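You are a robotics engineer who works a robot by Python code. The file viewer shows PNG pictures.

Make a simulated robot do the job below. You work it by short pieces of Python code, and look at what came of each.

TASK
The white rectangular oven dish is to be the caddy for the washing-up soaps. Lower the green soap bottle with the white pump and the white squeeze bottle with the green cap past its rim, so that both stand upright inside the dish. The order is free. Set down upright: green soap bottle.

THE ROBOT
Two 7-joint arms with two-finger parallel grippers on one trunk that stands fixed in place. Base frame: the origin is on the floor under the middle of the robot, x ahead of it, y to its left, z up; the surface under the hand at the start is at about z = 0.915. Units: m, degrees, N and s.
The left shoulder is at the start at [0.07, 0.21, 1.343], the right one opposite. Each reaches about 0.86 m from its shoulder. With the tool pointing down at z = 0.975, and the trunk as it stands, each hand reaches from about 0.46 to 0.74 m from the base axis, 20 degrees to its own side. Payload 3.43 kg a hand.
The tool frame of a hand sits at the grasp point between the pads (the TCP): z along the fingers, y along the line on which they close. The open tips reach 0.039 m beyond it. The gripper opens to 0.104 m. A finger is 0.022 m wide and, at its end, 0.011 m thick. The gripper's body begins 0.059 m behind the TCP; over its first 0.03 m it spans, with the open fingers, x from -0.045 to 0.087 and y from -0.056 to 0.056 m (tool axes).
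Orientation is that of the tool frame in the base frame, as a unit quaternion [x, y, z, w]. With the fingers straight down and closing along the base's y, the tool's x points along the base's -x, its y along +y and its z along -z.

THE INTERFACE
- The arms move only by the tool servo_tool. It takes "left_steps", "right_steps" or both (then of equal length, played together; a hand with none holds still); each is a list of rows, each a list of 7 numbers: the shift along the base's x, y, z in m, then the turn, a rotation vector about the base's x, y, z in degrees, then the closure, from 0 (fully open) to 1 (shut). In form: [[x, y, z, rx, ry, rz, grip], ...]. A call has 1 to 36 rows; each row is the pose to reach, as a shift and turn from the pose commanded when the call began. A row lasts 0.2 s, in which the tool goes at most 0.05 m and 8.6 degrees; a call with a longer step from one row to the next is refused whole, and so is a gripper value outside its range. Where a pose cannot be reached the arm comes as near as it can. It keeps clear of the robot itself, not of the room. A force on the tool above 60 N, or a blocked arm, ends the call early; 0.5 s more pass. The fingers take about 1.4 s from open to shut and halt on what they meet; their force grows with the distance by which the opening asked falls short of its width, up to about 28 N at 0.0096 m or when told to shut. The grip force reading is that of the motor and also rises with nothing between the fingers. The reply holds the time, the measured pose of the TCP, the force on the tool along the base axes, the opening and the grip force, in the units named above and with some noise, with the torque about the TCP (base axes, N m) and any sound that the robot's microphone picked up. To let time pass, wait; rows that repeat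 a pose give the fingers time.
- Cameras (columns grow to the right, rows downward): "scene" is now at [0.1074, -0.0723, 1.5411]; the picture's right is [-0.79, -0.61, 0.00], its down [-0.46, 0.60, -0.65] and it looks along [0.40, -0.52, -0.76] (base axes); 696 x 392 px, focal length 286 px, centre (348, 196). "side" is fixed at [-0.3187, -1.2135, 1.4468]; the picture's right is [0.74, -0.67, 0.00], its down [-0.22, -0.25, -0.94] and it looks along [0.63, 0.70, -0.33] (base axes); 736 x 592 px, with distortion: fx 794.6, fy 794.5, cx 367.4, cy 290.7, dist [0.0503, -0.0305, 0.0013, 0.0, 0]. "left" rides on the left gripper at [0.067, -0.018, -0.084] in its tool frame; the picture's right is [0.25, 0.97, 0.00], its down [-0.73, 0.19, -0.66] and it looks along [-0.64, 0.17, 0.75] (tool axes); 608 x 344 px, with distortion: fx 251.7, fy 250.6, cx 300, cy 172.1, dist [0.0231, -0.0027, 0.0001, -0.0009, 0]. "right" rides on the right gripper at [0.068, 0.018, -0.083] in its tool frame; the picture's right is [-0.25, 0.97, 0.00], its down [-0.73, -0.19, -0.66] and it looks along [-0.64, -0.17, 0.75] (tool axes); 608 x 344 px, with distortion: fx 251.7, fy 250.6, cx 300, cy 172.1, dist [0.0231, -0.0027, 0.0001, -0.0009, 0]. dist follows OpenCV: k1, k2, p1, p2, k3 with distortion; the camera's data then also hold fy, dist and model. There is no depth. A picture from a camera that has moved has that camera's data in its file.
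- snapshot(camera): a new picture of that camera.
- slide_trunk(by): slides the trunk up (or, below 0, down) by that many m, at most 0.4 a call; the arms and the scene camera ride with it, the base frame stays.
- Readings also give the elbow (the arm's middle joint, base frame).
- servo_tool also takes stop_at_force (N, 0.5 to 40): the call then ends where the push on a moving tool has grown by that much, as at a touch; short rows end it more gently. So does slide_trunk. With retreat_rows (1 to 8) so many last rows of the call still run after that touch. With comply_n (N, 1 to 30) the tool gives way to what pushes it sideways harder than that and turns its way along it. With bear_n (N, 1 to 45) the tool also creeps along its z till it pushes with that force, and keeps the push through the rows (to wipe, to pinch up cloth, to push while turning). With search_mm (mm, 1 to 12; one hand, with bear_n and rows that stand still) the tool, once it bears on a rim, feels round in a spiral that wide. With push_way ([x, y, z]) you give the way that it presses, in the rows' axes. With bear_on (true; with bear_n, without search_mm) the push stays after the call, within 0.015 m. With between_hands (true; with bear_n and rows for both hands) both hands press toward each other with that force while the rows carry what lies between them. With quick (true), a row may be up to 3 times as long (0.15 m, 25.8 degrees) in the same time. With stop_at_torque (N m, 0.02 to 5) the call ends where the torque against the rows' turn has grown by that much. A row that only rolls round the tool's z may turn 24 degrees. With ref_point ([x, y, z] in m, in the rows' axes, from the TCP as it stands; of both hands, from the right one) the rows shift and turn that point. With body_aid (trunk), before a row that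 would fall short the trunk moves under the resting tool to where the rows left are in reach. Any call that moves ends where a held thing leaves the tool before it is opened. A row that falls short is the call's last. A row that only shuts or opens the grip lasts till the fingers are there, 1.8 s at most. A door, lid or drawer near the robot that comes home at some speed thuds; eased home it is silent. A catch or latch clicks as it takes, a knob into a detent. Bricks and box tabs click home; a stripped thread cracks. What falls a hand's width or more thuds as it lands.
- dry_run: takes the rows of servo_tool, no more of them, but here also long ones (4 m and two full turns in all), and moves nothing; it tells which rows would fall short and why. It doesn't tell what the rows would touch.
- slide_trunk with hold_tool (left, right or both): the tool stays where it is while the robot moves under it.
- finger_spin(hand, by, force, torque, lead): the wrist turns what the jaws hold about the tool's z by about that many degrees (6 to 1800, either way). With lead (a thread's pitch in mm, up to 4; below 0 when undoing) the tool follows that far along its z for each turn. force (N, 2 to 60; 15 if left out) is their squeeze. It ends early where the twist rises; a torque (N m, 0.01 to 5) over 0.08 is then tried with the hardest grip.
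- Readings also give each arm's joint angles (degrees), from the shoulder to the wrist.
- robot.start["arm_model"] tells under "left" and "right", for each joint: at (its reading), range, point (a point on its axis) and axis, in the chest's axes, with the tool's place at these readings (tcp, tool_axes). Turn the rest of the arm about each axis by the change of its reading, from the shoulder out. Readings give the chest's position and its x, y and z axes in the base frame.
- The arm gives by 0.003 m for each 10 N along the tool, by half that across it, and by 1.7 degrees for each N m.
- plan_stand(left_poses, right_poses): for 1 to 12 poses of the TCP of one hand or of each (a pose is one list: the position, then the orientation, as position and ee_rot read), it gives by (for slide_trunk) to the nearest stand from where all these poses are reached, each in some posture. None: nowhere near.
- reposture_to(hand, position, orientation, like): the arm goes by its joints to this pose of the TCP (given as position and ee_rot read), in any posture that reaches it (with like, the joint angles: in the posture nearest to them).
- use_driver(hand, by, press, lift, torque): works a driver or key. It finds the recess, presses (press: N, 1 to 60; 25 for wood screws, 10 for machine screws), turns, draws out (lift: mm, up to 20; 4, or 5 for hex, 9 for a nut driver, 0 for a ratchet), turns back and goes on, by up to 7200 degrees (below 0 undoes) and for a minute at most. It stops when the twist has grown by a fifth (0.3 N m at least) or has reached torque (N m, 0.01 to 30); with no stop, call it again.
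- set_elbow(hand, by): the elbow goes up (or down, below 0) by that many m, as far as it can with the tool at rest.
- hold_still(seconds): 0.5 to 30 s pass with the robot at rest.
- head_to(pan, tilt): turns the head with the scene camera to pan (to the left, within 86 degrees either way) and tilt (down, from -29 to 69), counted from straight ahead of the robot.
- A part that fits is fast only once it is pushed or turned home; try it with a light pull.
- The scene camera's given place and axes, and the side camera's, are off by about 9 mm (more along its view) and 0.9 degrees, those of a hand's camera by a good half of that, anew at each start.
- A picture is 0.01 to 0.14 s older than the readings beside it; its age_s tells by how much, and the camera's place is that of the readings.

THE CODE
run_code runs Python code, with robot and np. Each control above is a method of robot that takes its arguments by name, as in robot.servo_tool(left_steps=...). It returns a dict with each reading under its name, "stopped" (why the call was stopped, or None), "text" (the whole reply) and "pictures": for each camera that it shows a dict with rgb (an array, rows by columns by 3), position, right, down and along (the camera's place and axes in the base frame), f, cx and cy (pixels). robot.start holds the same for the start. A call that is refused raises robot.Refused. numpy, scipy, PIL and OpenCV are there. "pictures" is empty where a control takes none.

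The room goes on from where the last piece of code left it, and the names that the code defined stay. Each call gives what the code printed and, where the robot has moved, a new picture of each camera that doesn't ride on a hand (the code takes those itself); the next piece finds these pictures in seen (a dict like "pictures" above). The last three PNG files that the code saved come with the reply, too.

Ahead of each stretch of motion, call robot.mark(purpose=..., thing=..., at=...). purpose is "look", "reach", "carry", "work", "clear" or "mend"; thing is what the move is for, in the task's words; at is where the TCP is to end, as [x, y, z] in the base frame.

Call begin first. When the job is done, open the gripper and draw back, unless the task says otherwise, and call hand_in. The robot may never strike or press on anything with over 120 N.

Request:
begin()

```text
The code runs in /workdir/runs/start0.
t: 0.0
left_position: [0.443, -0.0483, 1.2662]
left_ee_rot: [0.0, 1.0, 0.001, 0.0]
left_force: [0.8, 0.2, -0.2]
left_ft_torque: [-0.01, 0.04, -0.01]
left_grip_width: 0.1038
left_grip_force: 0.0
left_joint angles: [137.0, -2.3, -115.7, 97.1, -55.7, 43.2, -168.0]
left_elbow: [0.3204, 0.1668, 1.5955]
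right_position: [0.3781, -0.5145, 1.2177]
right_ee_rot: [-0.001, 1.0, 0.001, -0.001]
right_force: [0.9, 0.0, 0.5]
right_ft_torque: [0.01, 0.03, 0.0]
right_grip_width: 0.1038
right_grip_force: 0.1
right_joint angles: [-11.9, 123.1, 4.7, 103.3, -72.7, 29.2, 112.8]
right_elbow: [0.1394, -0.5058, 1.5298]
trunk travel left (down, up): [-0.837, 0.103]
chest position: [0.0035, -0.0041, 1.3425]
chest axes: [[1.0, 0.0002, -0.0032], [-0.0002, 1.0, 0.0024], [0.0032, -0.0024, 1.0]]
head pan, tilt: [-52.6, 48.9]
at 0 s; pictures: scene, side
```

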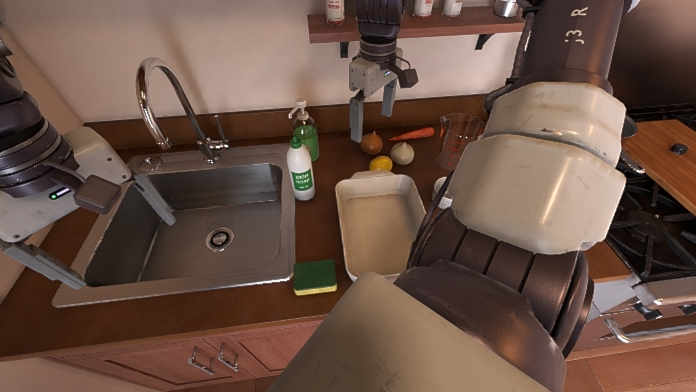

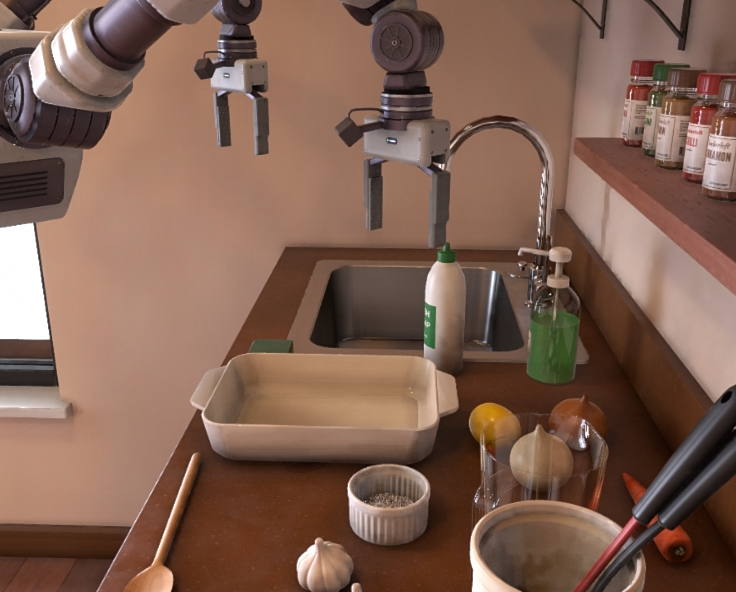

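```python
from PIL import Image
import cv2, json
print(robot.start.keys())
P=robot.start['pictures']
for k,v in P.items():
    print(k,{a:(b if a!='rgb' else b.shape) for a,b in v.items()})
print(robot.start['arm_model'])
def up(img,box,s,name):
    im=Image.fromarray(img).crop(box); im=im.resize((im.width*s,im.height*s),Image.LANCZOS); im.save(name)
up(P['scene']['rgb'],(260,80,480,310),5,'a.png')
r=robot.snapshot(camera='right'); R0=r['pictures']['right']; print({a:(b if a!='rgb' else b.shape) for a,b in R0.items()})
up(R0['rgb'],(0,0,608,344),2,'b.png')
r=robot.snapshot(camera='left'); L0=r['pictures']['left']
up(L0['rgb'],(0,0,608,344),2,'c.png')
```

```text
dict_keys(['stopped', 'text', 't', 'left_position', 'left_ee_rot', 'left_force', 'left_ft_torque', 'left_grip_width', 'left_grip_force', 'left_joint angles', 'left_elbow', 'right_position', 'right_ee_rot', 'right_force', 'right_ft_torque', 'right_grip_width', 'right_grip_force', 'right_joint angles', 'right_elbow', 'trunk travel left (down, up)', 'chest position', 'chest axes', 'head pan, tilt', 'pictures', 'arm_model'])
scene {'position': array([ 0.1074, -0.0723,  1.5411]), 'right': array([-0.7943, -0.6075,  0.0011]), 'down': array([-0.4598,  0.6   , -0.6546]), 'along': array([ 0.3971, -0.5205, -0.756 ]), 'f': 286.2, 'cx': 348.0, 'cy': 196.0, 'age_s': 0.104, 'rgb': (392, 696, 3)}
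right {'position': array([ 0.3105, -0.4972,  1.3015]), 'right': array([0.2513, 0.9679, 0.0016]), 'down': array([ 0.7295, -0.1905,  0.657 ]), 'along': array([ 0.6361, -0.1639, -0.754 ]), 'f': 251.7, 'cx': 300.0, 'cy': 172.1, 'fy': 250.6, 'dist': array([ 0.0231, -0.0027,  0.0001, -0.0009,  0.    ]), 'model': 'radial', 'age_s': 0.078, 'rgb': (344, 608, 3)}
left {'position': array([ 0.3763, -0.0674,  1.3501]), 'right': array([-0.2544,  0.9671,  0.0025]), 'down': array([0.7303, 0.1904, 0.6561]), 'along': array([ 0.634 ,  0.1687, -0.7547]), 'f': 251.7, 'cx': 300.0, 'cy': 172.1, 'fy': 250.6, 'dist': array([ 0.0231, -0.0027,  0.0001, -0.0009,  0.    ]), 'model': 'radial', 'age_s': 0.101, 'rgb': (344, 608, 3)}
side {'position': array([-0.3187, -1.2135,  1.4468]), 'right': array([ 0.745 , -0.6671,  0.    ]), 'down': array([-0.2201, -0.2458, -0.944 ]), 'along': array([ 0.6297,  0.7033, -0.3299]), 'f': 794.6, 'cx': 367.4, 'cy': 290.7, 'fy': 794.5, 'dist': array([ 0.0503, -0.0305,  0.0013,  0.    ,  0.    ]), 'model': 'radial', 'age_s': 0.073, 'rgb': (592, 736, 3)}
{'left': {'at': [137.02, -2.33, -115.67, 97.08, -55.71, 43.17, -167.96], 'range': [[-66.0, 170.0], [-23.0, 147.0], [-147.0, 147.0], [2.0, 144.0], [-84.0, 84.0], [-115.0, 115.0], [-172.0, 172.0]], 'point': [[0.0658, 0.142, 0.0001], [0.0658, 0.2127, -0.0001], [0.1381, 0.2086, 0.0781], [0.3157, 0.1716, 0.2507], [0.3834, -0.0315, 0.1807], [0.4344, -0.0425, 0.1257], [0.4347, -0.0426, 0.0707]], 'axis': [[0.0, -1.0, 0.0024], [-0.7337, 0.0016, 0.6795], [-0.6789, 0.039, -0.7332], [0.6733, 0.4313, -0.6005], [-0.7098, 0.1497, -0.6883], [0.2083, 0.9781, -0.0021], [-0.0051, 0.0032, 1.0]], 'slides': [False, False, False, False, False, False, False], 'tcp': [0.4354, -0.0431, -0.0737], 'tool_axes': [[-1.0, -0.0003, -0.0051], [-0.0003, 1.0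, -0.0032], [0.0051, -0.0032, -1.0]]}, 'right': {'at': [-11.86, 123.15, 4.74, 103.26, -72.74, 29.18, 112.76], 'range': [[-66.0, 170.0], [-23.0, 147.0], [-147.0, 147.0], [2.0, 144.0], [-84.0, 84.0], [-115.0, 115.0], [-172.0, 172.0]], 'point': [[0.0658, -0.1356, 0.0008], [0.0658, -0.2063, 0.0009], [0.0775, -0.2954, 0.0582], [0.1351, -0.5018, 0.1878], [0.3546, -0.4737, 0.146], [0.3693, -0.5079, 0.0801], [0.3696, -0.5081, 0.0251]], 'axis': [[0.0, -1.0, 0.0024], [-0.9793, 0.0005, 0.2025], [0.1107, -0.836, 0.5375], [0.088, 0.5469, 0.8325], [0.3347, -0.8034, 0.4924], [0.9221, 0.387, 0.0046], [0.0064, -0.0034, -1.0]], 'slides': [False, False, False, False, False, False, False], 'tcp': [0.3706, -0.5086, -0.1194], 'tool_axes': [[-1.0, -0.0001, -0.0064], [-0.0001, 1.0, -0.0034], [0.0064, -0.0034, -1.0]]}}
{'position': array([ 0.3105, -0.4972,  1.3015]), 'right': array([0.2513, 0.9679, 0.0016]), 'down': array([ 0.7295, -0.1905,  0.657 ]), 'along': array([ 0.6361, -0.1639, -0.754 ]), 'f': 251.7, 'cx': 300.0, 'cy': 172.1, 'fy': 250.6, 'dist': array([ 0.0231, -0.0027,  0.0001, -0.0009,  0.    ]), 'model': 'radial', 'age_s': 0.078, 'rgb': (344, 608, 3)}
at 0 s; pictures: a.png, b.png, c.png
```

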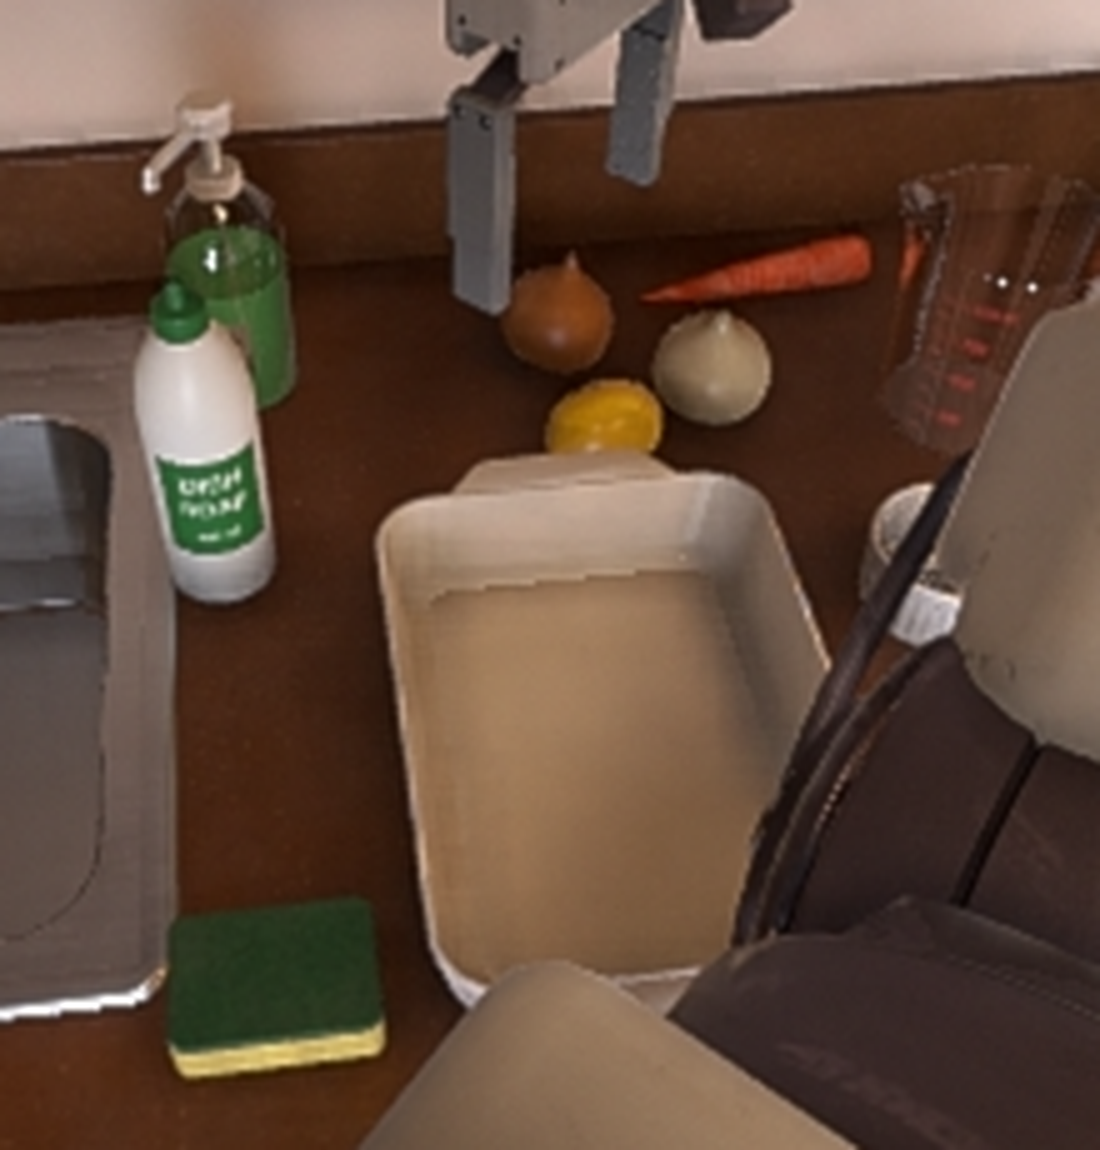

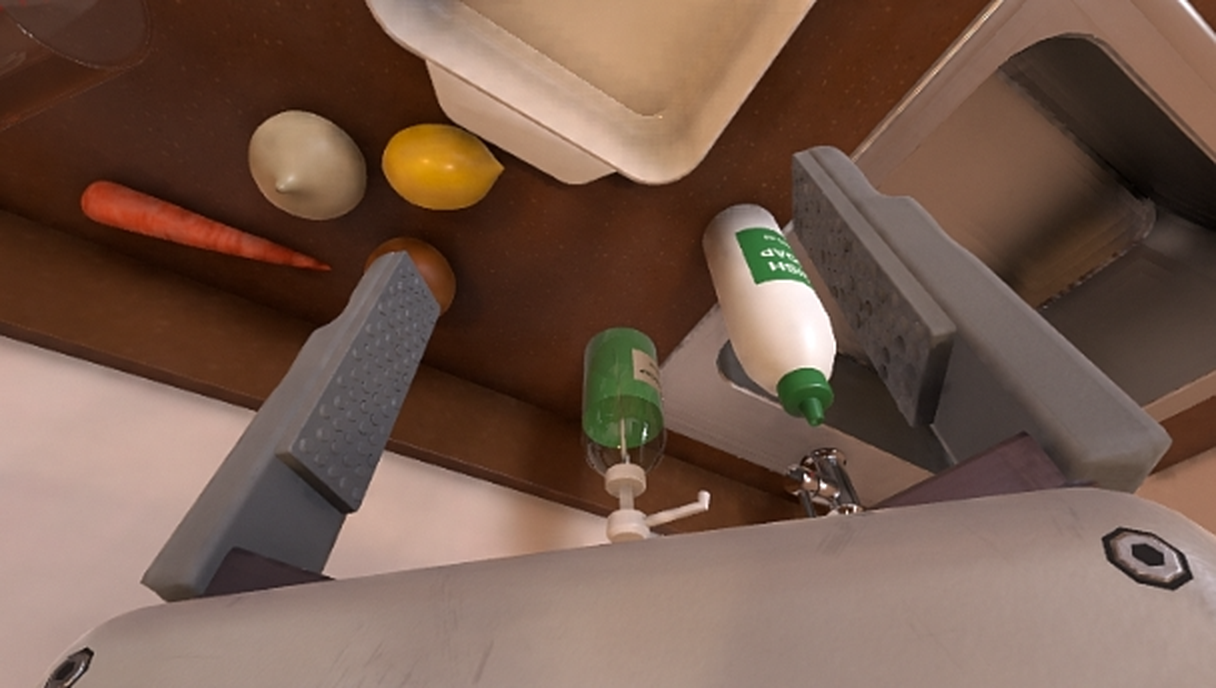

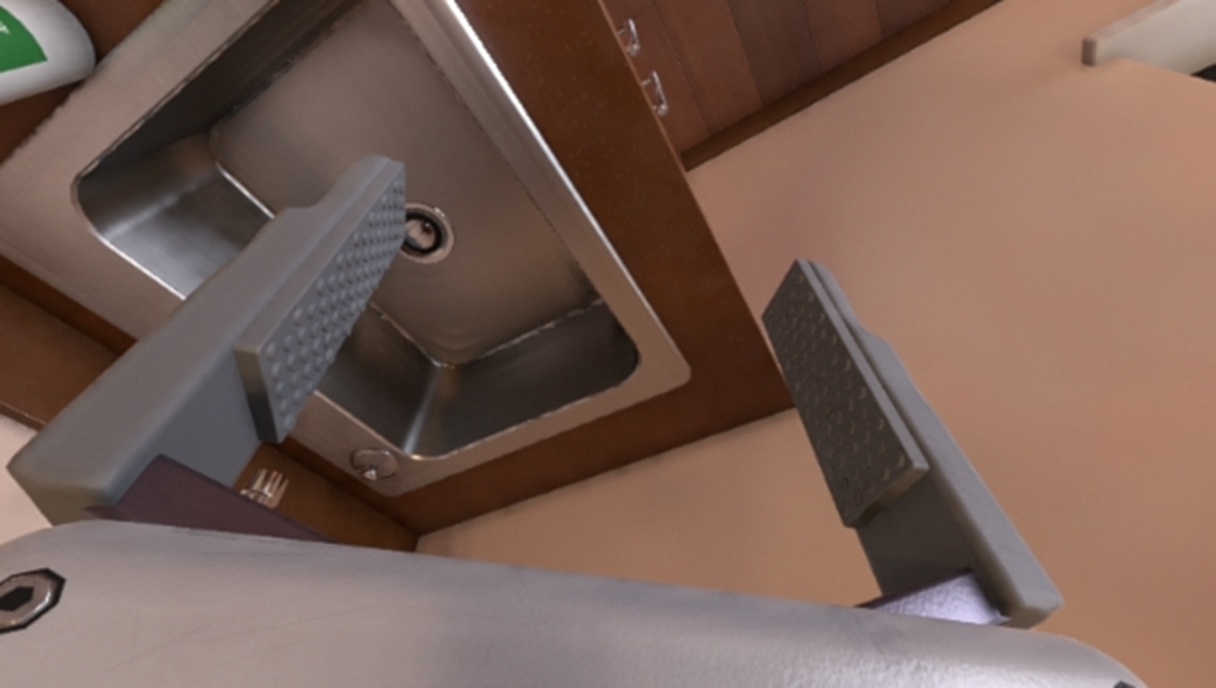

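```python
S0=P['side']; C0=P['scene']
def grid(img,box,s,name,step=10):
    im=Image.fromarray(img).crop(box); im=im.resize((im.width*s,im.height*s),Image.BICUBIC)
    a=np.array(im).copy()
    for x in range((box[0]//step+1)*step,box[2],step):
        X=int((x-box[0]+0.5)*s); cv2.line(a,(X,0),(X,8),(0,255,255),1)
        if x%(2*step)==0: cv2.putText(a,str(x),(X-12,22),cv2.FONT_HERSHEY_SIMPLEX,0.4,(0,255,255),1)
    for y in range((box[1]//step+1)*step,box[3],step):
        Y=int((y-box[1]+0.5)*s); cv2.line(a,(0,Y),(8,Y),(0,255,255),1)
        if y%(2*step)==0: cv2.putText(a,str(y),(10,Y+4),cv2.FONT_HERSHEY_SIMPLEX,0.4,(0,255,255),1)
    Image.fromarray(a).save(name)
grid(S0['rgb'],(400,225,600,395),6,'a.png')
grid(R0['rgb'],(270,85,440,285),6,'b.png')
grid(S0['rgb'],(180,330,470,480),4,'c.png')
```

```text
at 0 s; pictures: a.png, b.png, c.png
```

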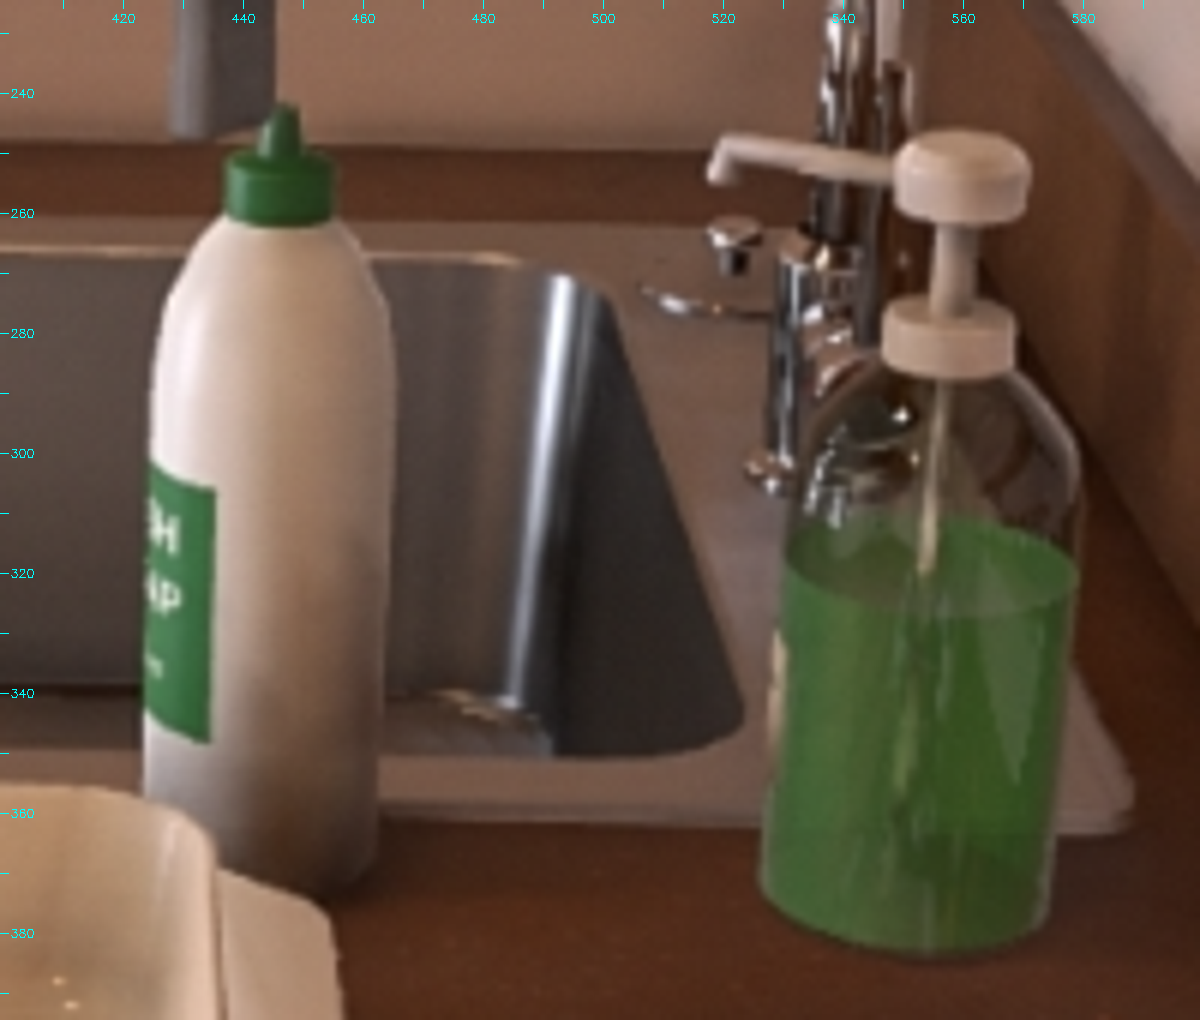

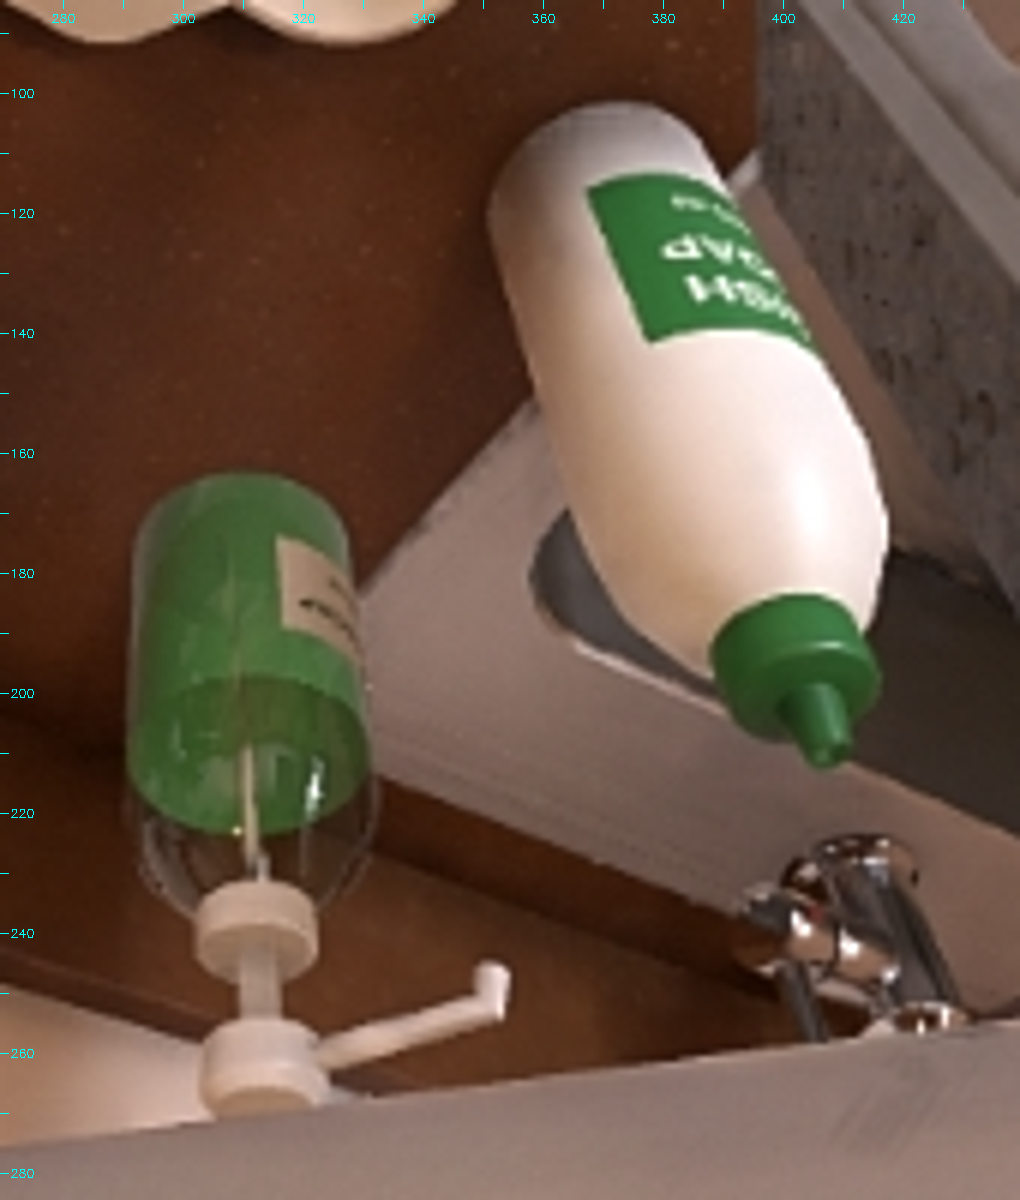

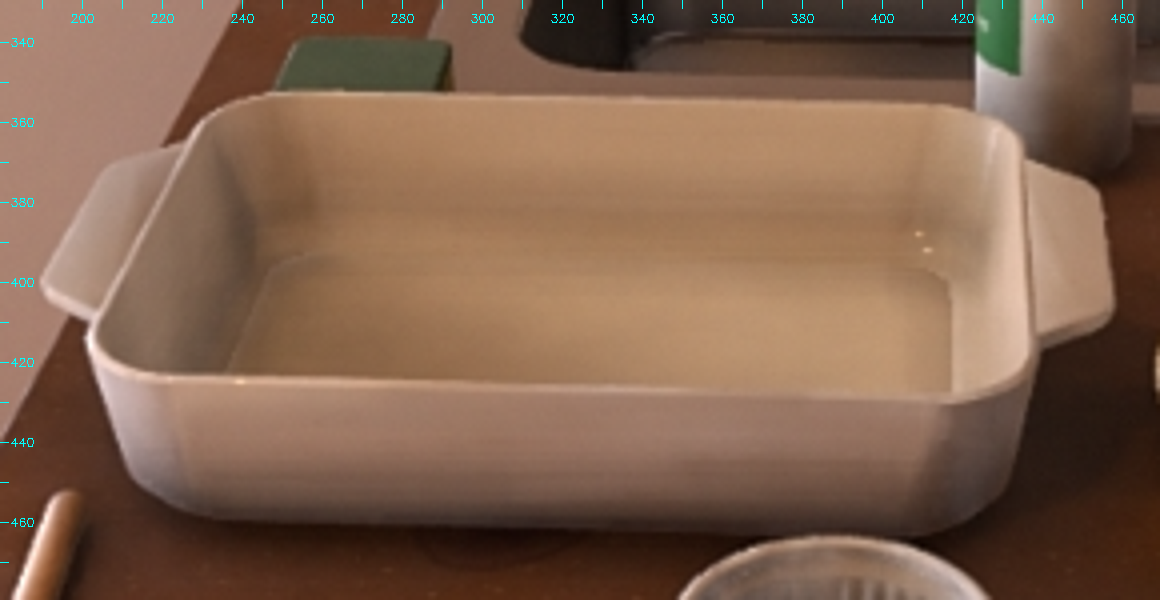

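```python
from scipy.spatial.transform import Rotation as Rot
from scipy.optimize import least_squares
np.set_printoptions(precision=4,suppress=True)
def KD(c):
    return np.array([[c['f'],0,c['cx']],[0,c.get('fy',c['f']),c['cy']],[0,0,1.]]), np.array(c.get('dist',np.zeros(5)),float)
def ray(c,uv):
    K,D=KD(c); n=cv2.undistortPoints(np.array([[uv]],float),K,D)[0,0]
    d=c['right']*n[0]+c['down']*n[1]+c['along']; return np.array(c['position']),d/np.linalg.norm(d)
def proj(c,p):
    K,D=KD(c); p=np.atleast_2d(p)-c['position']
    q=np.stack([p@c['right'],p@c['down'],p@c['along']],1)
    return cv2.projectPoints(q,np.zeros(3),np.zeros(3),K,D)[0][:,0]
def onz(c,uv,z):
    o,d=ray(c,uv); return o+d*(z-o[2])/d[2]
def tri(obs):
    A=np.zeros((3,3));b=np.zeros(3)
    for c,uv in obs:
        o,d=ray(c,uv);M=np.eye(3)-np.outer(d,d);A+=M;b+=M@o
    p=np.linalg.solve(A,b)
    return p,[np.round(proj(c,p)[0]-uv,1) for c,uv in obs]
def sc(x,y): return (260+x/5-0.5,80+y/5-0.5)
print('wtip',tri([(S0,(447,242)),(R0,(407.5,210)),(C0,sc(174,284))]))
print('wcaptop',tri([(S0,(446.3,251)),(R0,(403.5,199.5)),(C0,sc(178,310))]))
print('gtop',tri([(S0,(560,249.5)),(R0,(313.5,270)),(C0,sc(204,103))]))
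print('gcollar',tri([(S0,(558,277)),(R0,(312.5,242)),(C0,sc(213,168))]))
print('gspout',tri([(S0,(519.5,254.5)),(R0,(351,245.5)),(C0,sc(151,190))]))
print('onion tip',tri([(S0,(539,425)),(R0,(141,94)),(C0,sc(724,313))]))
print('gbase',onz(S0,(550.5,373),.915),onz(R0,(309.5,177),.915))
print('wbase',onz(S0,(443,367),.915),onz(R0,(371,118),.915),onz(C0,sc(224,565),.915))
# dish
print('handle c1',tri([(S0,(454,376)),(R0,(286,91)),(C0,sc(481,462))]))
print('handle c2',tri([(S0,(457.5,406)),(R0,(222,58)),(C0,sc(644,451))]))
for z in (0.97,0.98):
  print(z)
  for uv in [(250,353),(412,355.5),(435,368),(438,415),(415,429),(220,424),(202,413),(228,363)]: print(uv,onz(S0,uv,z))
print('TCP proj',proj(S0,[[.3781,-.5145+s*.055,1.2177-.039] for s in (-1,1)]),proj(C0,[[.3781,-.5145+s*.055,1.2177-.039] for s in (-1,1)]))
```

```text
wtip (array([ 0.5431, -0.4343,  1.121 ]), [array([ 1.5, -0.2]), array([ 2.3, -1.9]), array([ 0.3, -0.4])])
wcaptop (array([ 0.5427, -0.4338,  1.1064]), [array([1.4, 0.1]), array([ 2.5, -1.6]), array([ 0.4, -0.5])])
gtop (array([ 0.6469, -0.5628,  1.1185]), [array([ 1. , -1.2]), array([ 0.9, -2.5]), array([ 0.2, -0.5])])
gcollar (array([ 0.647 , -0.5629,  1.0752]), [array([ 0.8, -0.7]), array([ 0.6, -0.5]), array([0.3, 0.2])])
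gspout (array([ 0.631 , -0.5031,  1.0999]), [array([ 1.4, -0.6]), array([ 1.6, -1.3]), array([ 0.5, -0.1])])
onion tip (array([ 0.3917, -0.7272,  0.9892]), [array([ 2.2, -1.8]), array([-0. , -1.6]), array([0. , 0.5])])
gbase [ 0.6497 -0.5604  0.915 ] [ 0.6546 -0.5656  0.915 ]
wbase [ 0.5407 -0.4339  0.915 ] [ 0.5479 -0.4326  0.915 ] [ 0.5459 -0.4364  0.915 ]
handle c1 (array([ 0.4415, -0.5484,  0.9725]), [array([ 1.9, -0.9]), array([ 1.2, -0.8]), array([0.5, 0.4])])
handle c2 (array([ 0.3775, -0.6126,  0.9728]), [array([ 2.1, -0.6]), array([-0.3, -4.3]), array([-0.7, -0.4])])
0.97
(250, 353) [ 0.2748 -0.2895  0.97  ]
(412, 355.5) [ 0.4473 -0.4566  0.97  ]
(435, 368) [ 0.4408 -0.5093  0.97  ]
(438, 415) [ 0.3421 -0.6083  0.97  ]
(415, 429) [ 0.2954 -0.6142  0.97  ]
(220, 424) [ 0.1264 -0.4455  0.97  ]
(202, 413) [ 0.1248 -0.4058  0.97  ]
(228, 363) [ 0.2312 -0.2982  0.97  ]
0.98
(250, 353) [ 0.2623 -0.3089  0.98  ]
(412, 355.5) [ 0.4312 -0.4724  0.98  ]
(435, 368) [ 0.4249 -0.5241  0.98  ]
(438, 415) [ 0.3282 -0.621   0.98  ]
(415, 429) [ 0.2825 -0.6267  0.98  ]
(220, 424) [ 0.117  -0.4616  0.98  ]
(202, 413) [ 0.1155 -0.4227  0.98  ]
(228, 363) [ 0.2197 -0.3174  0.98  ]
TCP proj [[439.992  243.2114]
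 [379.5159 226.3786]] [[386.7255 113.0535]
 [357.724  137.3072]]
at 0 s; pictures: none, as the robot has not moved
```

```python
def rz(c,uv,ax):
    o,d=ray(c,uv); dh=d[:2]; t=((np.array(ax)-o[:2])@dh)/(dh@dh); p=o+t*d
    n=np.array([dh[1],-dh[0]])/np.linalg.norm(dh)
    return round(float((p[:2]-ax)@n),4),round(float(p[2]),4)
W=np.array([.543,-.434]);G=np.array([.647,-.563])
def sd(x,y): return (400+x/6-.5,225+y/6-.5)
def rr(x,y): return (270+x/6-.5,85+y/6-.5)
print('white side')
for p in [(143,740),(381,740),(150,400),(396,400),(163,310),(388,310),(222,215),(336,215)]: print(p,rz(S0,sd(*p),W))
print('white right')
for p in [(490,240),(715,160),(560,470),(850,400)]: print(p,rz(R0,rr(*p),W))
print('white scene')
for p in [(172,560),(275,550),(137,400),(255,390)]: print(p,rz(C0,sc(*p),W))
print('green side')
for p in [(759,870),(1050,890),(784,560),(1081,580),(795,460),(1084,470),(883,340),(1016,340),(893,180),(1031,180)]: print(p,rz(S0,sd(*p),G))
print('green right')
for p in [(132,580),(350,560),(124,790),(380,780)]: print(p,rz(R0,rr(*p),G))
# pads in the tool frame
Rt=Rot.from_quat(robot.start['right_ee_rot']); pt=np.array(robot.start['right_position'])
for uv,s in [((407,251),1),((440,310),1),((290,452),1),((360,505),1),((793,153),-1),((792,230),-1),((940,340),-1),((915,425),-1)]:
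    o,d=ray(R0,(uv[0]/2,uv[1]/2)); o=Rt.inv().apply(o-pt); d=Rt.inv().apply(d); y=-s*0.052
    print(uv,o+d*(y-o[1])/d[1])
print('shelf corner',tri([(S0,(575,139)),(C0,(309,33))]))
print('faucet base',onz(C0,(213,160),.92),'faucet top',tri([(S0,(497,121)),(C0,(152,62))]))
print('lemon',tri([(S0,(494,425)),(R0,(220,83)),(C0,sc(605,425))]))
print('onion',tri([(S0,(578,422)),(R0,(205,140)),(C0,sc(557,320))]))
print('wall foot',onz(C0,sc(350,265),.915),onz(C0,sc(880,220),.915))
print('counter front',onz(S0,(285,247),.915),onz(S0,(97,591),.915))
print('floor corners',[onz(S0,uv,.921) for uv in [(247,393),(417,396)]],onz(R0,(328,59),.921),onz(C0,sc(428,598),.921),onz(C0,sc(708,567),.921))
```

```text
white side
(143, 740) (-0.0336, 0.9463)
(381, 740) (0.0286, 0.9491)
(150, 400) (-0.034, 1.0413)
(396, 400) (0.0288, 1.0435)
(163, 310) (-0.0312, 1.0657)
(388, 310) (0.0258, 1.0676)
(222, 215) (-0.0169, 1.0914)
(336, 215) (0.0118, 1.0923)
white right
(490, 240) (0.0338, 0.9226)
(715, 160) (-0.0289, 0.9321)
(560, 470) (0.0337, 1.0274)
(850, 400) (-0.0288, 1.0404)
white scene
(172, 560) (-0.0285, 0.9321)
(275, 550) (0.0303, 0.9264)
(137, 400) (-0.029, 1.0538)
(255, 390) (0.0307, 1.049)
green side
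(759, 870) (-0.0381, 0.9188)
(1050, 890) (0.0351, 0.9217)
(784, 560) (-0.0373, 1.0056)
(1081, 580) (0.0356, 1.0072)
(795, 460) (-0.0364, 1.0328)
(1084, 470) (0.0339, 1.0365)
(883, 340) (-0.0171, 1.0662)
(1016, 340) (0.0149, 1.0688)
(893, 180) (-0.0177, 1.1079)
(1031, 180) (0.0151, 1.1102)
green right
(132, 580) (0.0371, 0.9381)
(350, 560) (-0.0354, 0.9328)
(124, 790) (0.0373, 1.0261)
(380, 780) (-0.036, 1.0259)
(407, 251) [ 0.0113 -0.052   0.038 ]
(440, 310) [-0.009 -0.052  0.037]
(290, 452) [ 0.012  -0.052  -0.0301]
(360, 505) [-0.0084 -0.052  -0.0284]
(793, 153) [0.0104 0.052  0.0419]
(792, 230) [-0.0123  0.052   0.0433]
(940, 340) [ 0.0107  0.052  -0.0297]
(915, 425) [-0.0099  0.052  -0.0285]
shelf corner (array([ 0.6172, -0.5903,  1.2853]), [array([ 0.3, -0.8]), array([0.1, 0.5])])
faucet base [ 0.8717 -0.3574  0.92  ] faucet top (array([ 0.8034, -0.3041,  1.2678]), [array([ 0.5, -1.2]), array([0.5, 1.1])])
lemon (array([ 0.417 , -0.6417,  0.9448]), [array([ 2.2, -1.7]), array([ 0.1, -1.2]), array([0.2, 0.7])])
onion (array([ 0.4998, -0.7098,  0.9451]), [array([ 0.6, -0.3]), array([ 0.3, -0.9]), array([-0. , -0.2])])
wall foot [ 0.6716 -0.702   0.915 ] [ 0.3948 -0.9833  0.915 ]
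counter front [0.7614 0.2901 0.915 ] [-0.0872 -0.5619  0.915 ]
floor corners [array([ 0.251, -0.313,  0.921]), array([ 0.4293, -0.4861,  0.921 ])] [ 0.4325 -0.4867  0.921 ] [ 0.4326 -0.485   0.921 ] [ 0.3184 -0.6021  0.921 ]
at 0 s; pictures: none, as the robot has not moved
```

```python
def Rtool(psi,th):
    # azimuth psi, pitch th below horizontal, camera on the lower side
    return Rot.from_euler('z',psi,degrees=True)*Rot.from_euler('y',-(90-th),degrees=True)*Rot.from_quat([0,1,0,0])
cur=dict(p=np.array(robot.start['right_position']),R=Rot.from_quat(robot.start['right_ee_rot']))
def row(p,R,g): return [*map(float,np.array(p)-cur['p']),*map(float,(R*cur['R'].inv()).as_rotvec(degrees=True)),float(g)]
def tcp(xy,z,R,off=0.012): return np.array([xy[0],xy[1],z])-off*R.apply([0,0,1])
a=np.array([.717,-.697]); DC=np.array([.285,-.457])
A=DC+.062*a;B=DC-.062*a
print(A,B)
for (pw,pb,tw,pg,pa,tg) in [(0,0,45,5,15,37),(-5,-20,45,0,20,37),(0,0,50,10,25,40)]:
    Rw=Rtool(pw,tw);Rb=Rtool(pb,tw);Rg=Rtool(pg,tg);Ra=Rtool(pa,tg)
    wp=[(tcp(W,1.025,Rw,.11),Rw),(tcp(W,1.025,Rw),Rw),(tcp(W,1.115,Rw),Rw),(tcp(B,1.115,Rb),Rb),(tcp(B,1.03,Rb),Rb),(tcp(B,1.10,Rb,.09),Rb),
        (tcp(G,1.005,Rg,.11),Rg),(tcp(G,1.005,Rg),Rg),(tcp(G,1.095,Rg),Rg),(tcp(A,1.095,Ra),Ra),(tcp(A,1.01,Ra),Ra),(tcp(A,1.05,Ra,.12),Ra)]
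    r=robot.dry_run(right_steps=[row(p,R,0) for p,R in wp]); print((pw,pb,tw,pg,pa,tg),r)
```

```text
[ 0.3295 -0.5002] [ 0.2405 -0.4138]
(0, 0, 45, 5, 15, 37) {'stopped': None, 'text': 'right hand would fall short: row 4, 5, 6, 7 (row 4: joint 4 at its end (1 is at the shoulder); short by 0.124 m and 0.0 degrees; another posture of the arm reaches the last pose; with body_aid the robot looks for a place from which the rows are in reach)', 'right hand would fall short': 'row 4, 5, 6, 7 (row 4: joint 4 at its end (1 is at the shoulder); short by 0.124 m and 0.0 degrees; another posture of the arm reaches the last pose; with body_aid the robot looks for a place from which the rows are in reach)', 'pictures': {}}
(-5, -20, 45, 0, 20, 37) {'stopped': None, 'text': 'right hand would fall short: row 4, 5, 6, 7 (row 4: joint 4 at its end (1 is at the shoulder); short by 0.159 m and 8.0 degrees; another posture of the arm reaches the last pose; with body_aid the robot looks for a place from which the rows are in reach)', 'right hand would fall short': 'row 4, 5, 6, 7 (row 4: joint 4 at its end (1 is at the shoulder); short by 0.159 m and 8.0 degrees; another posture of the arm reaches the last pose; with body_aid the robot looks for a place from which the rows are in reach)', 'pictures': {}}
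(0, 0, 50, 10, 25, 40) {'stopped': None, 'text': 'right hand would fall short: row 4, 5, 6, 7 (row 4: joint 4 at its end (1 is at the shoulder); short by 0.118 m and 0.0 degrees; another posture of the arm reaches the last pose; with body_aid the robot looks for a place from which the rows are in reach)', 'right hand would fall short': 'row 4, 5, 6, 7 (row 4: joint 4 at its end (1 is at the shoulder); short by 0.118 m and 0.0 degrees; another posture of the arm reaches the last pose; with body_aid the robot looks for a place from which the rows are in reach)', 'pictures': {}}
at 0 s; pictures: scene, side
```

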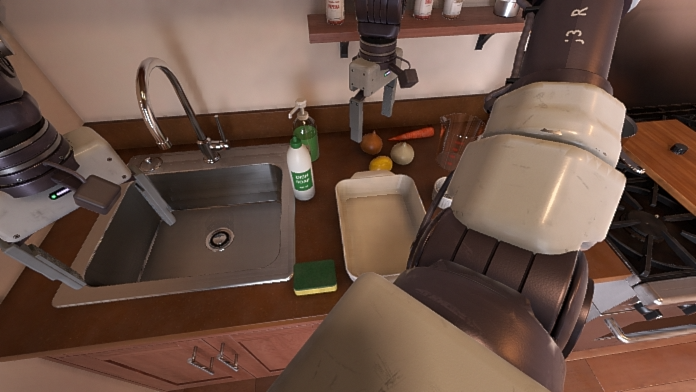

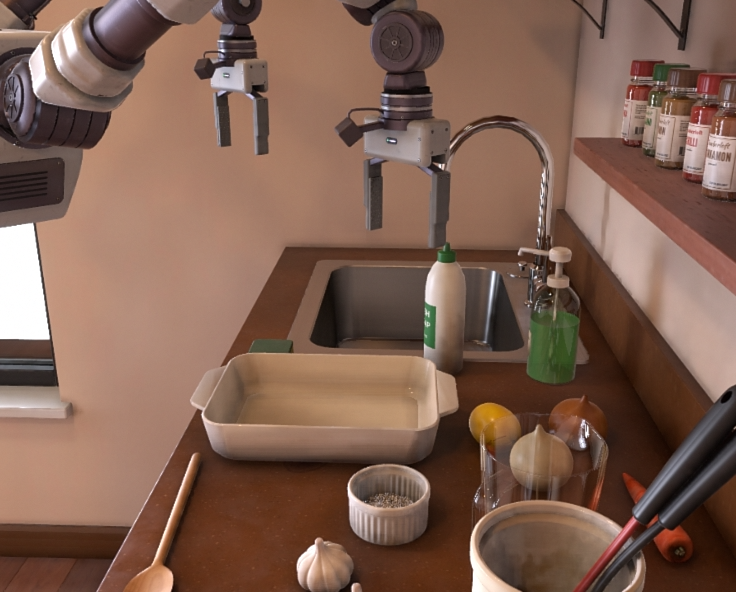

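```python
AM=robot.start['arm_model']['right']
CH=np.array(robot.start['chest position']);CA=np.array(robot.start['chest axes']).T
q0=np.array(AM['at']);lim=np.array(AM['range'])
PT=np.array(AM['point']);AX=np.array(AM['axis']);AX/=np.linalg.norm(AX,axis=1)[:,None]
def fk(q,dz=0):
    R=np.eye(3);t=np.zeros(3);pts=[]
    for i in range(7):
        pts.append(R@PT[i]+t)
        Ri=cv2.Rodrigues(AX[i]*np.radians(q[i]-q0[i]))[0]
        t=R@(PT[i]-Ri@PT[i])+t;R=R@Ri
    p=R@np.array(AM['tcp'])+t;Rt=R@np.array(AM['tool_axes']).T
    o=CH+[0,0,dz]
    return CA@p+o,CA@Rt,np.array(pts)@CA.T+o
print(fk(q0))
for j4 in (100,120,135,144):
    q=q0.copy();q[3]=j4;pts=fk(q)[2];print(j4,np.linalg.norm(pts[5]-pts[1]))
def ik(p,R,qi,dz=0):
    Rm=R.as_matrix();mid=lim.mean(1);half=(lim[:,1]-lim[:,0])/2
    def f(q):
        pp,RR,_=fk(q,dz)
        return np.r_[(pp-p)*100,cv2.Rodrigues(RR@Rm.T)[0].ravel()*30,0.15*((q-mid)/half)**3,0.0005*(q-qi)]
    s=least_squares(f,np.clip(qi,lim[:,0]+.1,lim[:,1]-.1),bounds=(lim[:,0],lim[:,1]))
    return s.x,np.linalg.norm(s.fun[:6])
for dz in (0,0.09):
  for name,xy,z in (('B',B,1.115),('DC',DC,1.10),('A',A,1.095)):
    for th in (38,50,90):
      for psi in (0,25,50):
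        R=Rtool(psi,th);q,e=ik(tcp(xy,z+(0.04 if th==90 else 0),R),R,q0,dz);pts=fk(q,dz)[2]
        print(dz,name,th,psi,np.round(q),round(e,2),'elbow',np.round(pts[3],2))
```

```text
(array([ 0.3738, -0.5123,  1.2207]), array([[-1.    , -0.0003,  0.0032],
       [-0.0003,  1.    , -0.001 ],
       [-0.0032, -0.001 , -1.    ]]), array([[ 0.0693, -0.1397,  1.3428],
       [ 0.0693, -0.2104,  1.3427],
       [ 0.0812, -0.2996,  1.3997],
       [ 0.1393, -0.5063,  1.5287],
       [ 0.3587, -0.4781,  1.4862],
       [ 0.3732, -0.5121,  1.4202],
       [ 0.3733, -0.5122,  1.3652]]))
100 0.4465281214008157
120 0.372458399980513
135 0.3117509739811907
144 0.2743238767512549
0 B 38 0 [  71.  138. -117.  144.    0.   -6.   70.] 3.33 elbow [-0.17 -0.47  1.41]
0 B 38 25 [  15.  126. -103.  139.   40.   14.   59.] 0.0 elbow [ 0.02 -0.51  1.52]
0 B 38 50 [ 41. 126. -93. 127.  -0.  36.  52.] 0.0 elbow [-0.05 -0.52  1.48]
0 B 50 0 [ 45. 132. -96. 144.   0.  -8.  86.] 4.1 elbow [-0.08 -0.49  1.49]
0 B 50 25 [ 39. 133. -91. 142.  -2.   6.  70.] 0.0 elbow [-0.07 -0.49  1.51]
0 B 50 50 [ 52. 127. -83. 132. -26.  27.  55.] 0.0 elbow [-0.08 -0.51  1.46]
0 B 90 0 [  1. 143. -30. 144. -33.  13. 136.] 0.04 elbow [ 0.09 -0.44  1.62]
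0 B 90 25 [  1. 143. -30. 144. -33.  13. 111.] 0.04 elbow [ 0.09 -0.44  1.62]
0 B 90 50 [  1. 142. -30. 144. -33.  13.  86.] 0.04 elbow [ 0.09 -0.44  1.61]
0 DC 38 0 [  23.  120. -102.  143.   40.  -14.   71.] 0.0 elbow [ 0.   -0.53  1.48]
0 DC 38 25 [ 15. 122. -92. 128.  35.  15.  69.] 0.0 elbow [ 0.03 -0.53  1.5 ]
0 DC 38 50 [ 37. 118. -87. 115.   0.  40.  56.] 0.0 elbow [-0.01 -0.54  1.46]
0 DC 50 0 [ 37. 126. -86. 143.   0. -17.  92.] 0.0 elbow [-0.04 -0.52  1.49]
0 DC 50 25 [ 43. 125. -85. 132.  -8.   9.  74.] 0.0 elbow [-0.05 -0.52  1.48]
0 DC 50 50 [ 44. 119. -77. 120. -23.  31.  55.] 0.0 elbow [-0.03 -0.54  1.45]
0 DC 90 0 [  3. 124. -19. 131. -57.  16. 129.] 0.0 elbow [ 0.09 -0.51  1.53]
0 DC 90 25 [  3. 124. -19. 131. -57.  16. 104.] 0.0 elbow [ 0.09 -0.51  1.53]
0 DC 90 50 [  3. 124. -19. 131. -57.  16.  79.] 0.0 elbow [ 0.09 -0.51  1.53]
0 A 38 0 [ 16. 119. -87. 132.  34. -12.  84.] 0.0 elbow [ 0.03 -0.54  1.48]
0 A 38 25 [ 17. 118. -83. 117.  28.  19.  77.] 0.0 elbow [ 0.03 -0.54  1.48]
0 A 38 50 [ 37. 111. -80. 102.  -5.  46.  57.] 0.0 elbow [ 0.01 -0.55  1.43]
0 A 50 0 [ 37. 120. -78. 132.  -8. -11.  98.] 0.0 elbow [-0.02 -0.53  1.47]
0 A 50 25 [ 39. 118. -77. 120. -11.  15.  77.] 0.0 elbow [-0.02 -0.54  1.46]
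0 A 50 50 [ 33. 113. -67. 107. -22.  37.  55.] 0.0 elbow [ 0.02 -0.55  1.44]
0 A 90 0 [ -7. 122. -13. 117. -57.  20. 121.] 0.0 elbow [ 0.12 -0.51  1.52]
0 A 90 25 [ -6. 121. -12. 117. -60.  19.  95.] 0.0 elbow [ 0.12 -0.52  1.51]
0 A 90 50 [ -7. 123. -14. 117. -56.  20.  71.] 0.0 elbow [ 0.12 -0.51  1.52]
0.09 B 38 0 [   1.   97. -109.  144.   75.  -12.   45.] 0.0 elbow [ 0.06 -0.57  1.45]
0.09 B 38 25 [  1. 108. -99. 130.  52.   8.  53.] 0.0 elbow [ 0.06 -0.56  1.51]
0.09 B 38 50 [ -1. 111. -85. 119.  34.  29.  50.] 0.0 elbow [ 0.07 -0.55  1.53]
0.09 B 50 0 [  73.  123. -128.  144.    0.  -26.   70.] 0.59 elbow [-0.1  -0.52  1.47]
0.09 B 50 25 [  1. 115. -89. 136.  34.  -2.  58.] 0.0 elbow [ 0.07 -0.55  1.55]
0.09 B 50 50 [  5. 116. -80. 126.  15.  18.  49.] 0.0 elbow [ 0.06 -0.54  1.56]
0.09 B 90 0 [ -7. 120. -24. 143. -47.  -4. 137.] 0.0 elbow [ 0.12 -0.52  1.59]
0.09 B 90 25 [ -7. 119. -24. 143. -48.  -4. 112.] 0.0 elbow [ 0.12 -0.53  1.59]
0.09 B 90 50 [ -6. 119. -24. 143. -49.  -4.  87.] 0.0 elbow [ 0.11 -0.53  1.59]
0.09 DC 38 0 [  1. 102. -95. 132.  59. -16.  63.] 0.0 elbow [ 0.07 -0.56  1.47]
0.09 DC 38 25 [  1. 107. -88. 119.  44.  10.  65.] 0.0 elbow [ 0.07 -0.56  1.5 ]
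0.09 DC 38 50 [ -1. 106. -76. 106.  30.  35.  58.] 0.0 elbow [ 0.08 -0.56  1.5 ]
0.09 DC 50 0 [  3. 110. -83. 135.  34. -23.  78.] 0.0 elbow [ 0.07 -0.56  1.52]
0.09 DC 50 25 [  1. 112. -78. 124.  26.   3.  69.] 0.0 elbow [ 0.07 -0.55  1.54]
0.09 DC 50 50 [ -6. 113. -66. 114.  17.  25.  56.] 0.0 elbow [ 0.09 -0.55  1.54]
0.09 DC 90 0 [-11. 114. -18. 129. -52.   1. 128.] 0.0 elbow [ 0.12 -0.54  1.56]
0.09 DC 90 25 [ -9. 112. -17. 129. -55.   1. 103.] 0.0 elbow [ 0.12 -0.54  1.55]
0.09 DC 90 50 [-11. 115. -18. 129. -52.   2.  78.] 0.0 elbow [ 0.13 -0.54  1.56]
0.09 A 38 0 [ -1. 103. -81. 122.  46. -15.  78.] 0.0 elbow [ 0.08 -0.56  1.49]
0.09 A 38 25 [ -8. 105. -73. 108.  41.  14.  75.] 0.0 elbow [ 0.09 -0.56  1.5 ]
0.09 A 38 50 [-44.  65.  43.  87. -68.  31.  22.] 0.0 elbow [-0.01 -0.54  1.32]
0.09 A 50 0 [  4. 109. -73. 125.  20. -17.  90.] 0.0 elbow [ 0.07 -0.56  1.52]
0.09 A 50 25 [ -1. 110. -68. 113.  19.   9.  76.] 0.0 elbow [ 0.08 -0.55  1.53]
0.09 A 50 50 [ 12. 105. -65. 101.  -4.  33.  55.] 0.0 elbow [ 0.07 -0.56  1.5 ]
0.09 A 90 0 [-21. 114.  -9. 115. -53.   8. 120.] 0.0 elbow [ 0.15 -0.54  1.55]
0.09 A 90 25 [-21. 114. -10. 115. -52.   8.  95.] 0.0 elbow [ 0.15 -0.54  1.55]
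0.09 A 90 50 [-21. 113.  -9. 115. -53.   8.  70.] 0.0 elbow [ 0.15 -0.54  1.55]
at 0 s; pictures: none, as the robot has not moved
```

```python
from scipy.interpolate import PchipInterpolator
TH=35;OFF=.016
A=DC+.068*a;B=DC-.060*a
def pose(xy,z,psi,back=0,th=TH):
    R=Rtool(psi,th);return np.r_[tcp(xy,z,R,OFF+back),psi,th]
state=np.r_[cur['p'],0,90.]
def path(wps,v=.036,w=6.5,start=None):
    X=np.array([state if start is None else start]+list(wps))
    cost=lambda D:np.maximum(np.linalg.norm(D[:,:3],axis=1)/v,np.linalg.norm(D[:,3:],axis=1)/w)
    s=np.r_[0,np.cumsum(cost(np.diff(X,axis=0)))]
    Y=PchipInterpolator(s,X)(np.linspace(0,s[-1],600))
    s2=np.r_[0,np.cumsum(cost(np.diff(Y,axis=0)))]
    n=int(np.ceil(s2[-1]))+2
    k=np.arange(n);vel=np.minimum(1,np.minimum(k+1,n-k)/3)
    u=np.cumsum(vel)/vel.sum()*s2[-1]
    return np.stack([np.interp(u,s2,Y[:,i]) for i in range(5)],1)
def rows(Y,g): 
    g=np.broadcast_to(g,len(Y));return [row(y[:3],Rtool(y[3],y[4]),gg) for y,gg in zip(Y,g)]
for uv,x in [((1170,440),.011),((1138,490),-.011),((143,580),.011)]:
    o,d=ray(R0,(uv[0]/2,uv[1]/2)); o=Rt.inv().apply(o-pt); d=Rt.inv().apply(d);print(o+d*(x-o[0])/d[0])
for pw,pb,pg,pa in [(10,35,3,28),(15,45,3,35),(20,55,3,40)]:
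    wp=[pose(W,1.025,pw,.09),pose(W,1.025,pw),pose(W,1.11,pw),pose(B,1.11,pb),pose(B,1.03,pb),pose(B,1.035,pb,.08),pose((.35,-.575),1.10,20),
        pose(G,1.005,pg,.10),pose(G,1.005,pg),pose(G,1.09,pg),pose(A,1.09,pa),pose(A,1.01,pa),pose(A,1.03,pa,.12)]
    print((pw,pb,pg,pa),robot.dry_run(right_steps=rows(wp,0))['text'])
    print(robot.plan_stand(right_poses=[[*map(float,y[:3]),*map(float,Rtool(y[3],y[4]).as_quat())] for y in wp[1:]])['text'])
```

```text
[ 0.011   0.0644 -0.0498]
[-0.011   0.0738 -0.0436]
[ 0.011  -0.0669 -0.0495]
(10, 35, 3, 28) every row is in reach
by: -0.1
(15, 45, 3, 35) every row is in reach
by: -0.1
(20, 55, 3, 40) every row is in reach
by: -0.1
at 0 s; pictures: scene, side
```

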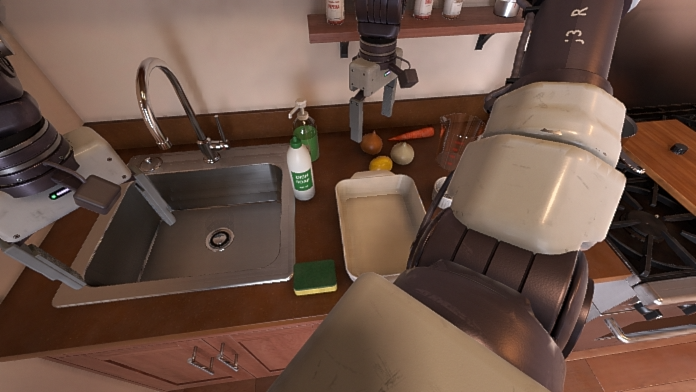

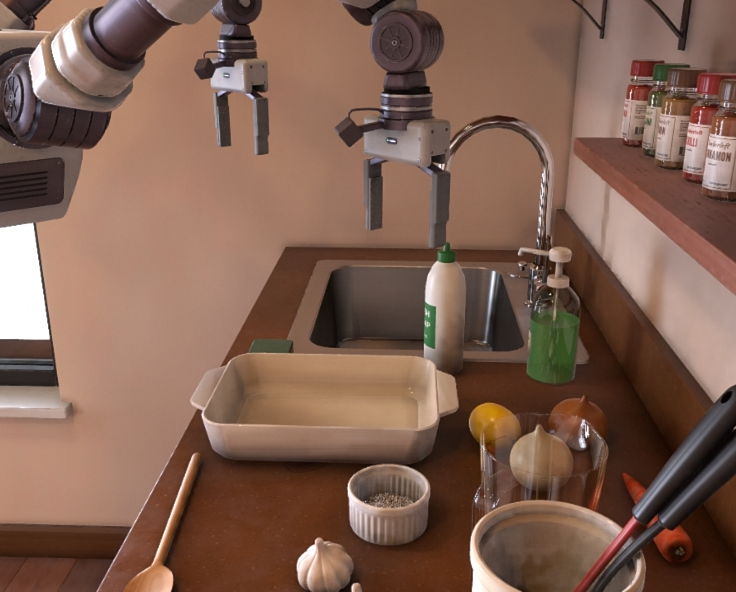

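```python
pw,pb,pg,pa=15,45,3,35
def go(Y,g,check=True,**kw):
    global state,last
    rw=rows(Y,g)
    if check:
        t=robot.dry_run(right_steps=rw)['text']
        if 'every row' not in t: print('DRY',t); raise RuntimeError(t)
    r=robot.servo_tool(right_steps=rw,**kw); last=r
    if r['stopped'] is None:
        state=np.array(Y[-1]);cur['p']=state[:3].copy();cur['R']=Rtool(*state[3:])
    else:
        cur['p']=np.array(r['right_position']);cur['R']=Rot.from_quat(r['right_ee_rot']);state=np.r_[cur['p'],Y[-1][3:]]
    print('stopped',r['stopped'],'target',np.array(Y[-1]))
    print('\n'.join(l for l in r['text'].splitlines() if not l.startswith('left')))
    print('rot err',(Rot.from_quat(r['right_ee_rot'])*Rtool(*Y[-1][3:]).inv()).as_rotvec(degrees=True))
    return r
def circ(c,img,xy,z,rad,col,s):
    t=np.linspace(0,2*np.pi,60);uv=proj(c,np.c_[xy[0]+rad*np.cos(t),xy[1]+rad*np.sin(t),np.full(60,z)])
    cv2.polylines(img,[np.int32((uv+.5)*s)],False,col,1)
def snap(name,cam='right',items=(),s=2):
    c=robot.snapshot(camera=cam)['pictures'][cam];img=cv2.resize(c['rgb'],None,fx=s,fy=s,interpolation=cv2.INTER_CUBIC)
    for xy,z,rad in items: circ(c,img,xy,z,rad,(0,255,255),s)
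    Image.fromarray(img).save(name);return c
robot.mark(purpose='reach',thing='white squeeze bottle with the green cap',at=pose(W,1.025,pw)[:3].tolist())
Y=path([pose(W,1.028,pw,.125,th=42),pose(W,1.025,pw,.075)]);print(len(Y))
go(Y,0)
R1=snap('a.png',items=[(W,.915,.031),(W,1.025,.031)])
```

```text
12
stopped None target [ 0.471  -0.4533  1.0772 15.     35.    ]
t: 3.6
right_position: [0.4712, -0.4528, 1.0792]
right_ee_rot: [-0.114, 0.879, 0.063, 0.459]
right_force: [0.1, -0.2, 0.7]
right_ft_torque: [0.01, 0.0, -0.05]
right_grip_width: 0.1038
right_grip_force: 0.1
right_joint angles: [35.5, 97.0, -69.1, 116.5, -1.4, -7.5, 84.4]
right_elbow: [0.0703, -0.5658, 1.3592]
right joints allow a turn about the tool's z of: [80.0, -250.0]
trunk travel left (down, up): [-0.837, 0.103]
chest position: [0.003, -0.0043, 1.3421]
chest axes: [[1.0, 0.0, -0.0028], [0.0, 1.0, 0.0025], [0.0028, -0.0025, 1.0]]
head pan, tilt: [-52.6, 48.9]
rot err [ 0.3872 -0.0947 -0.0387]
at 4 s; pictures: scene, side, a.png
```

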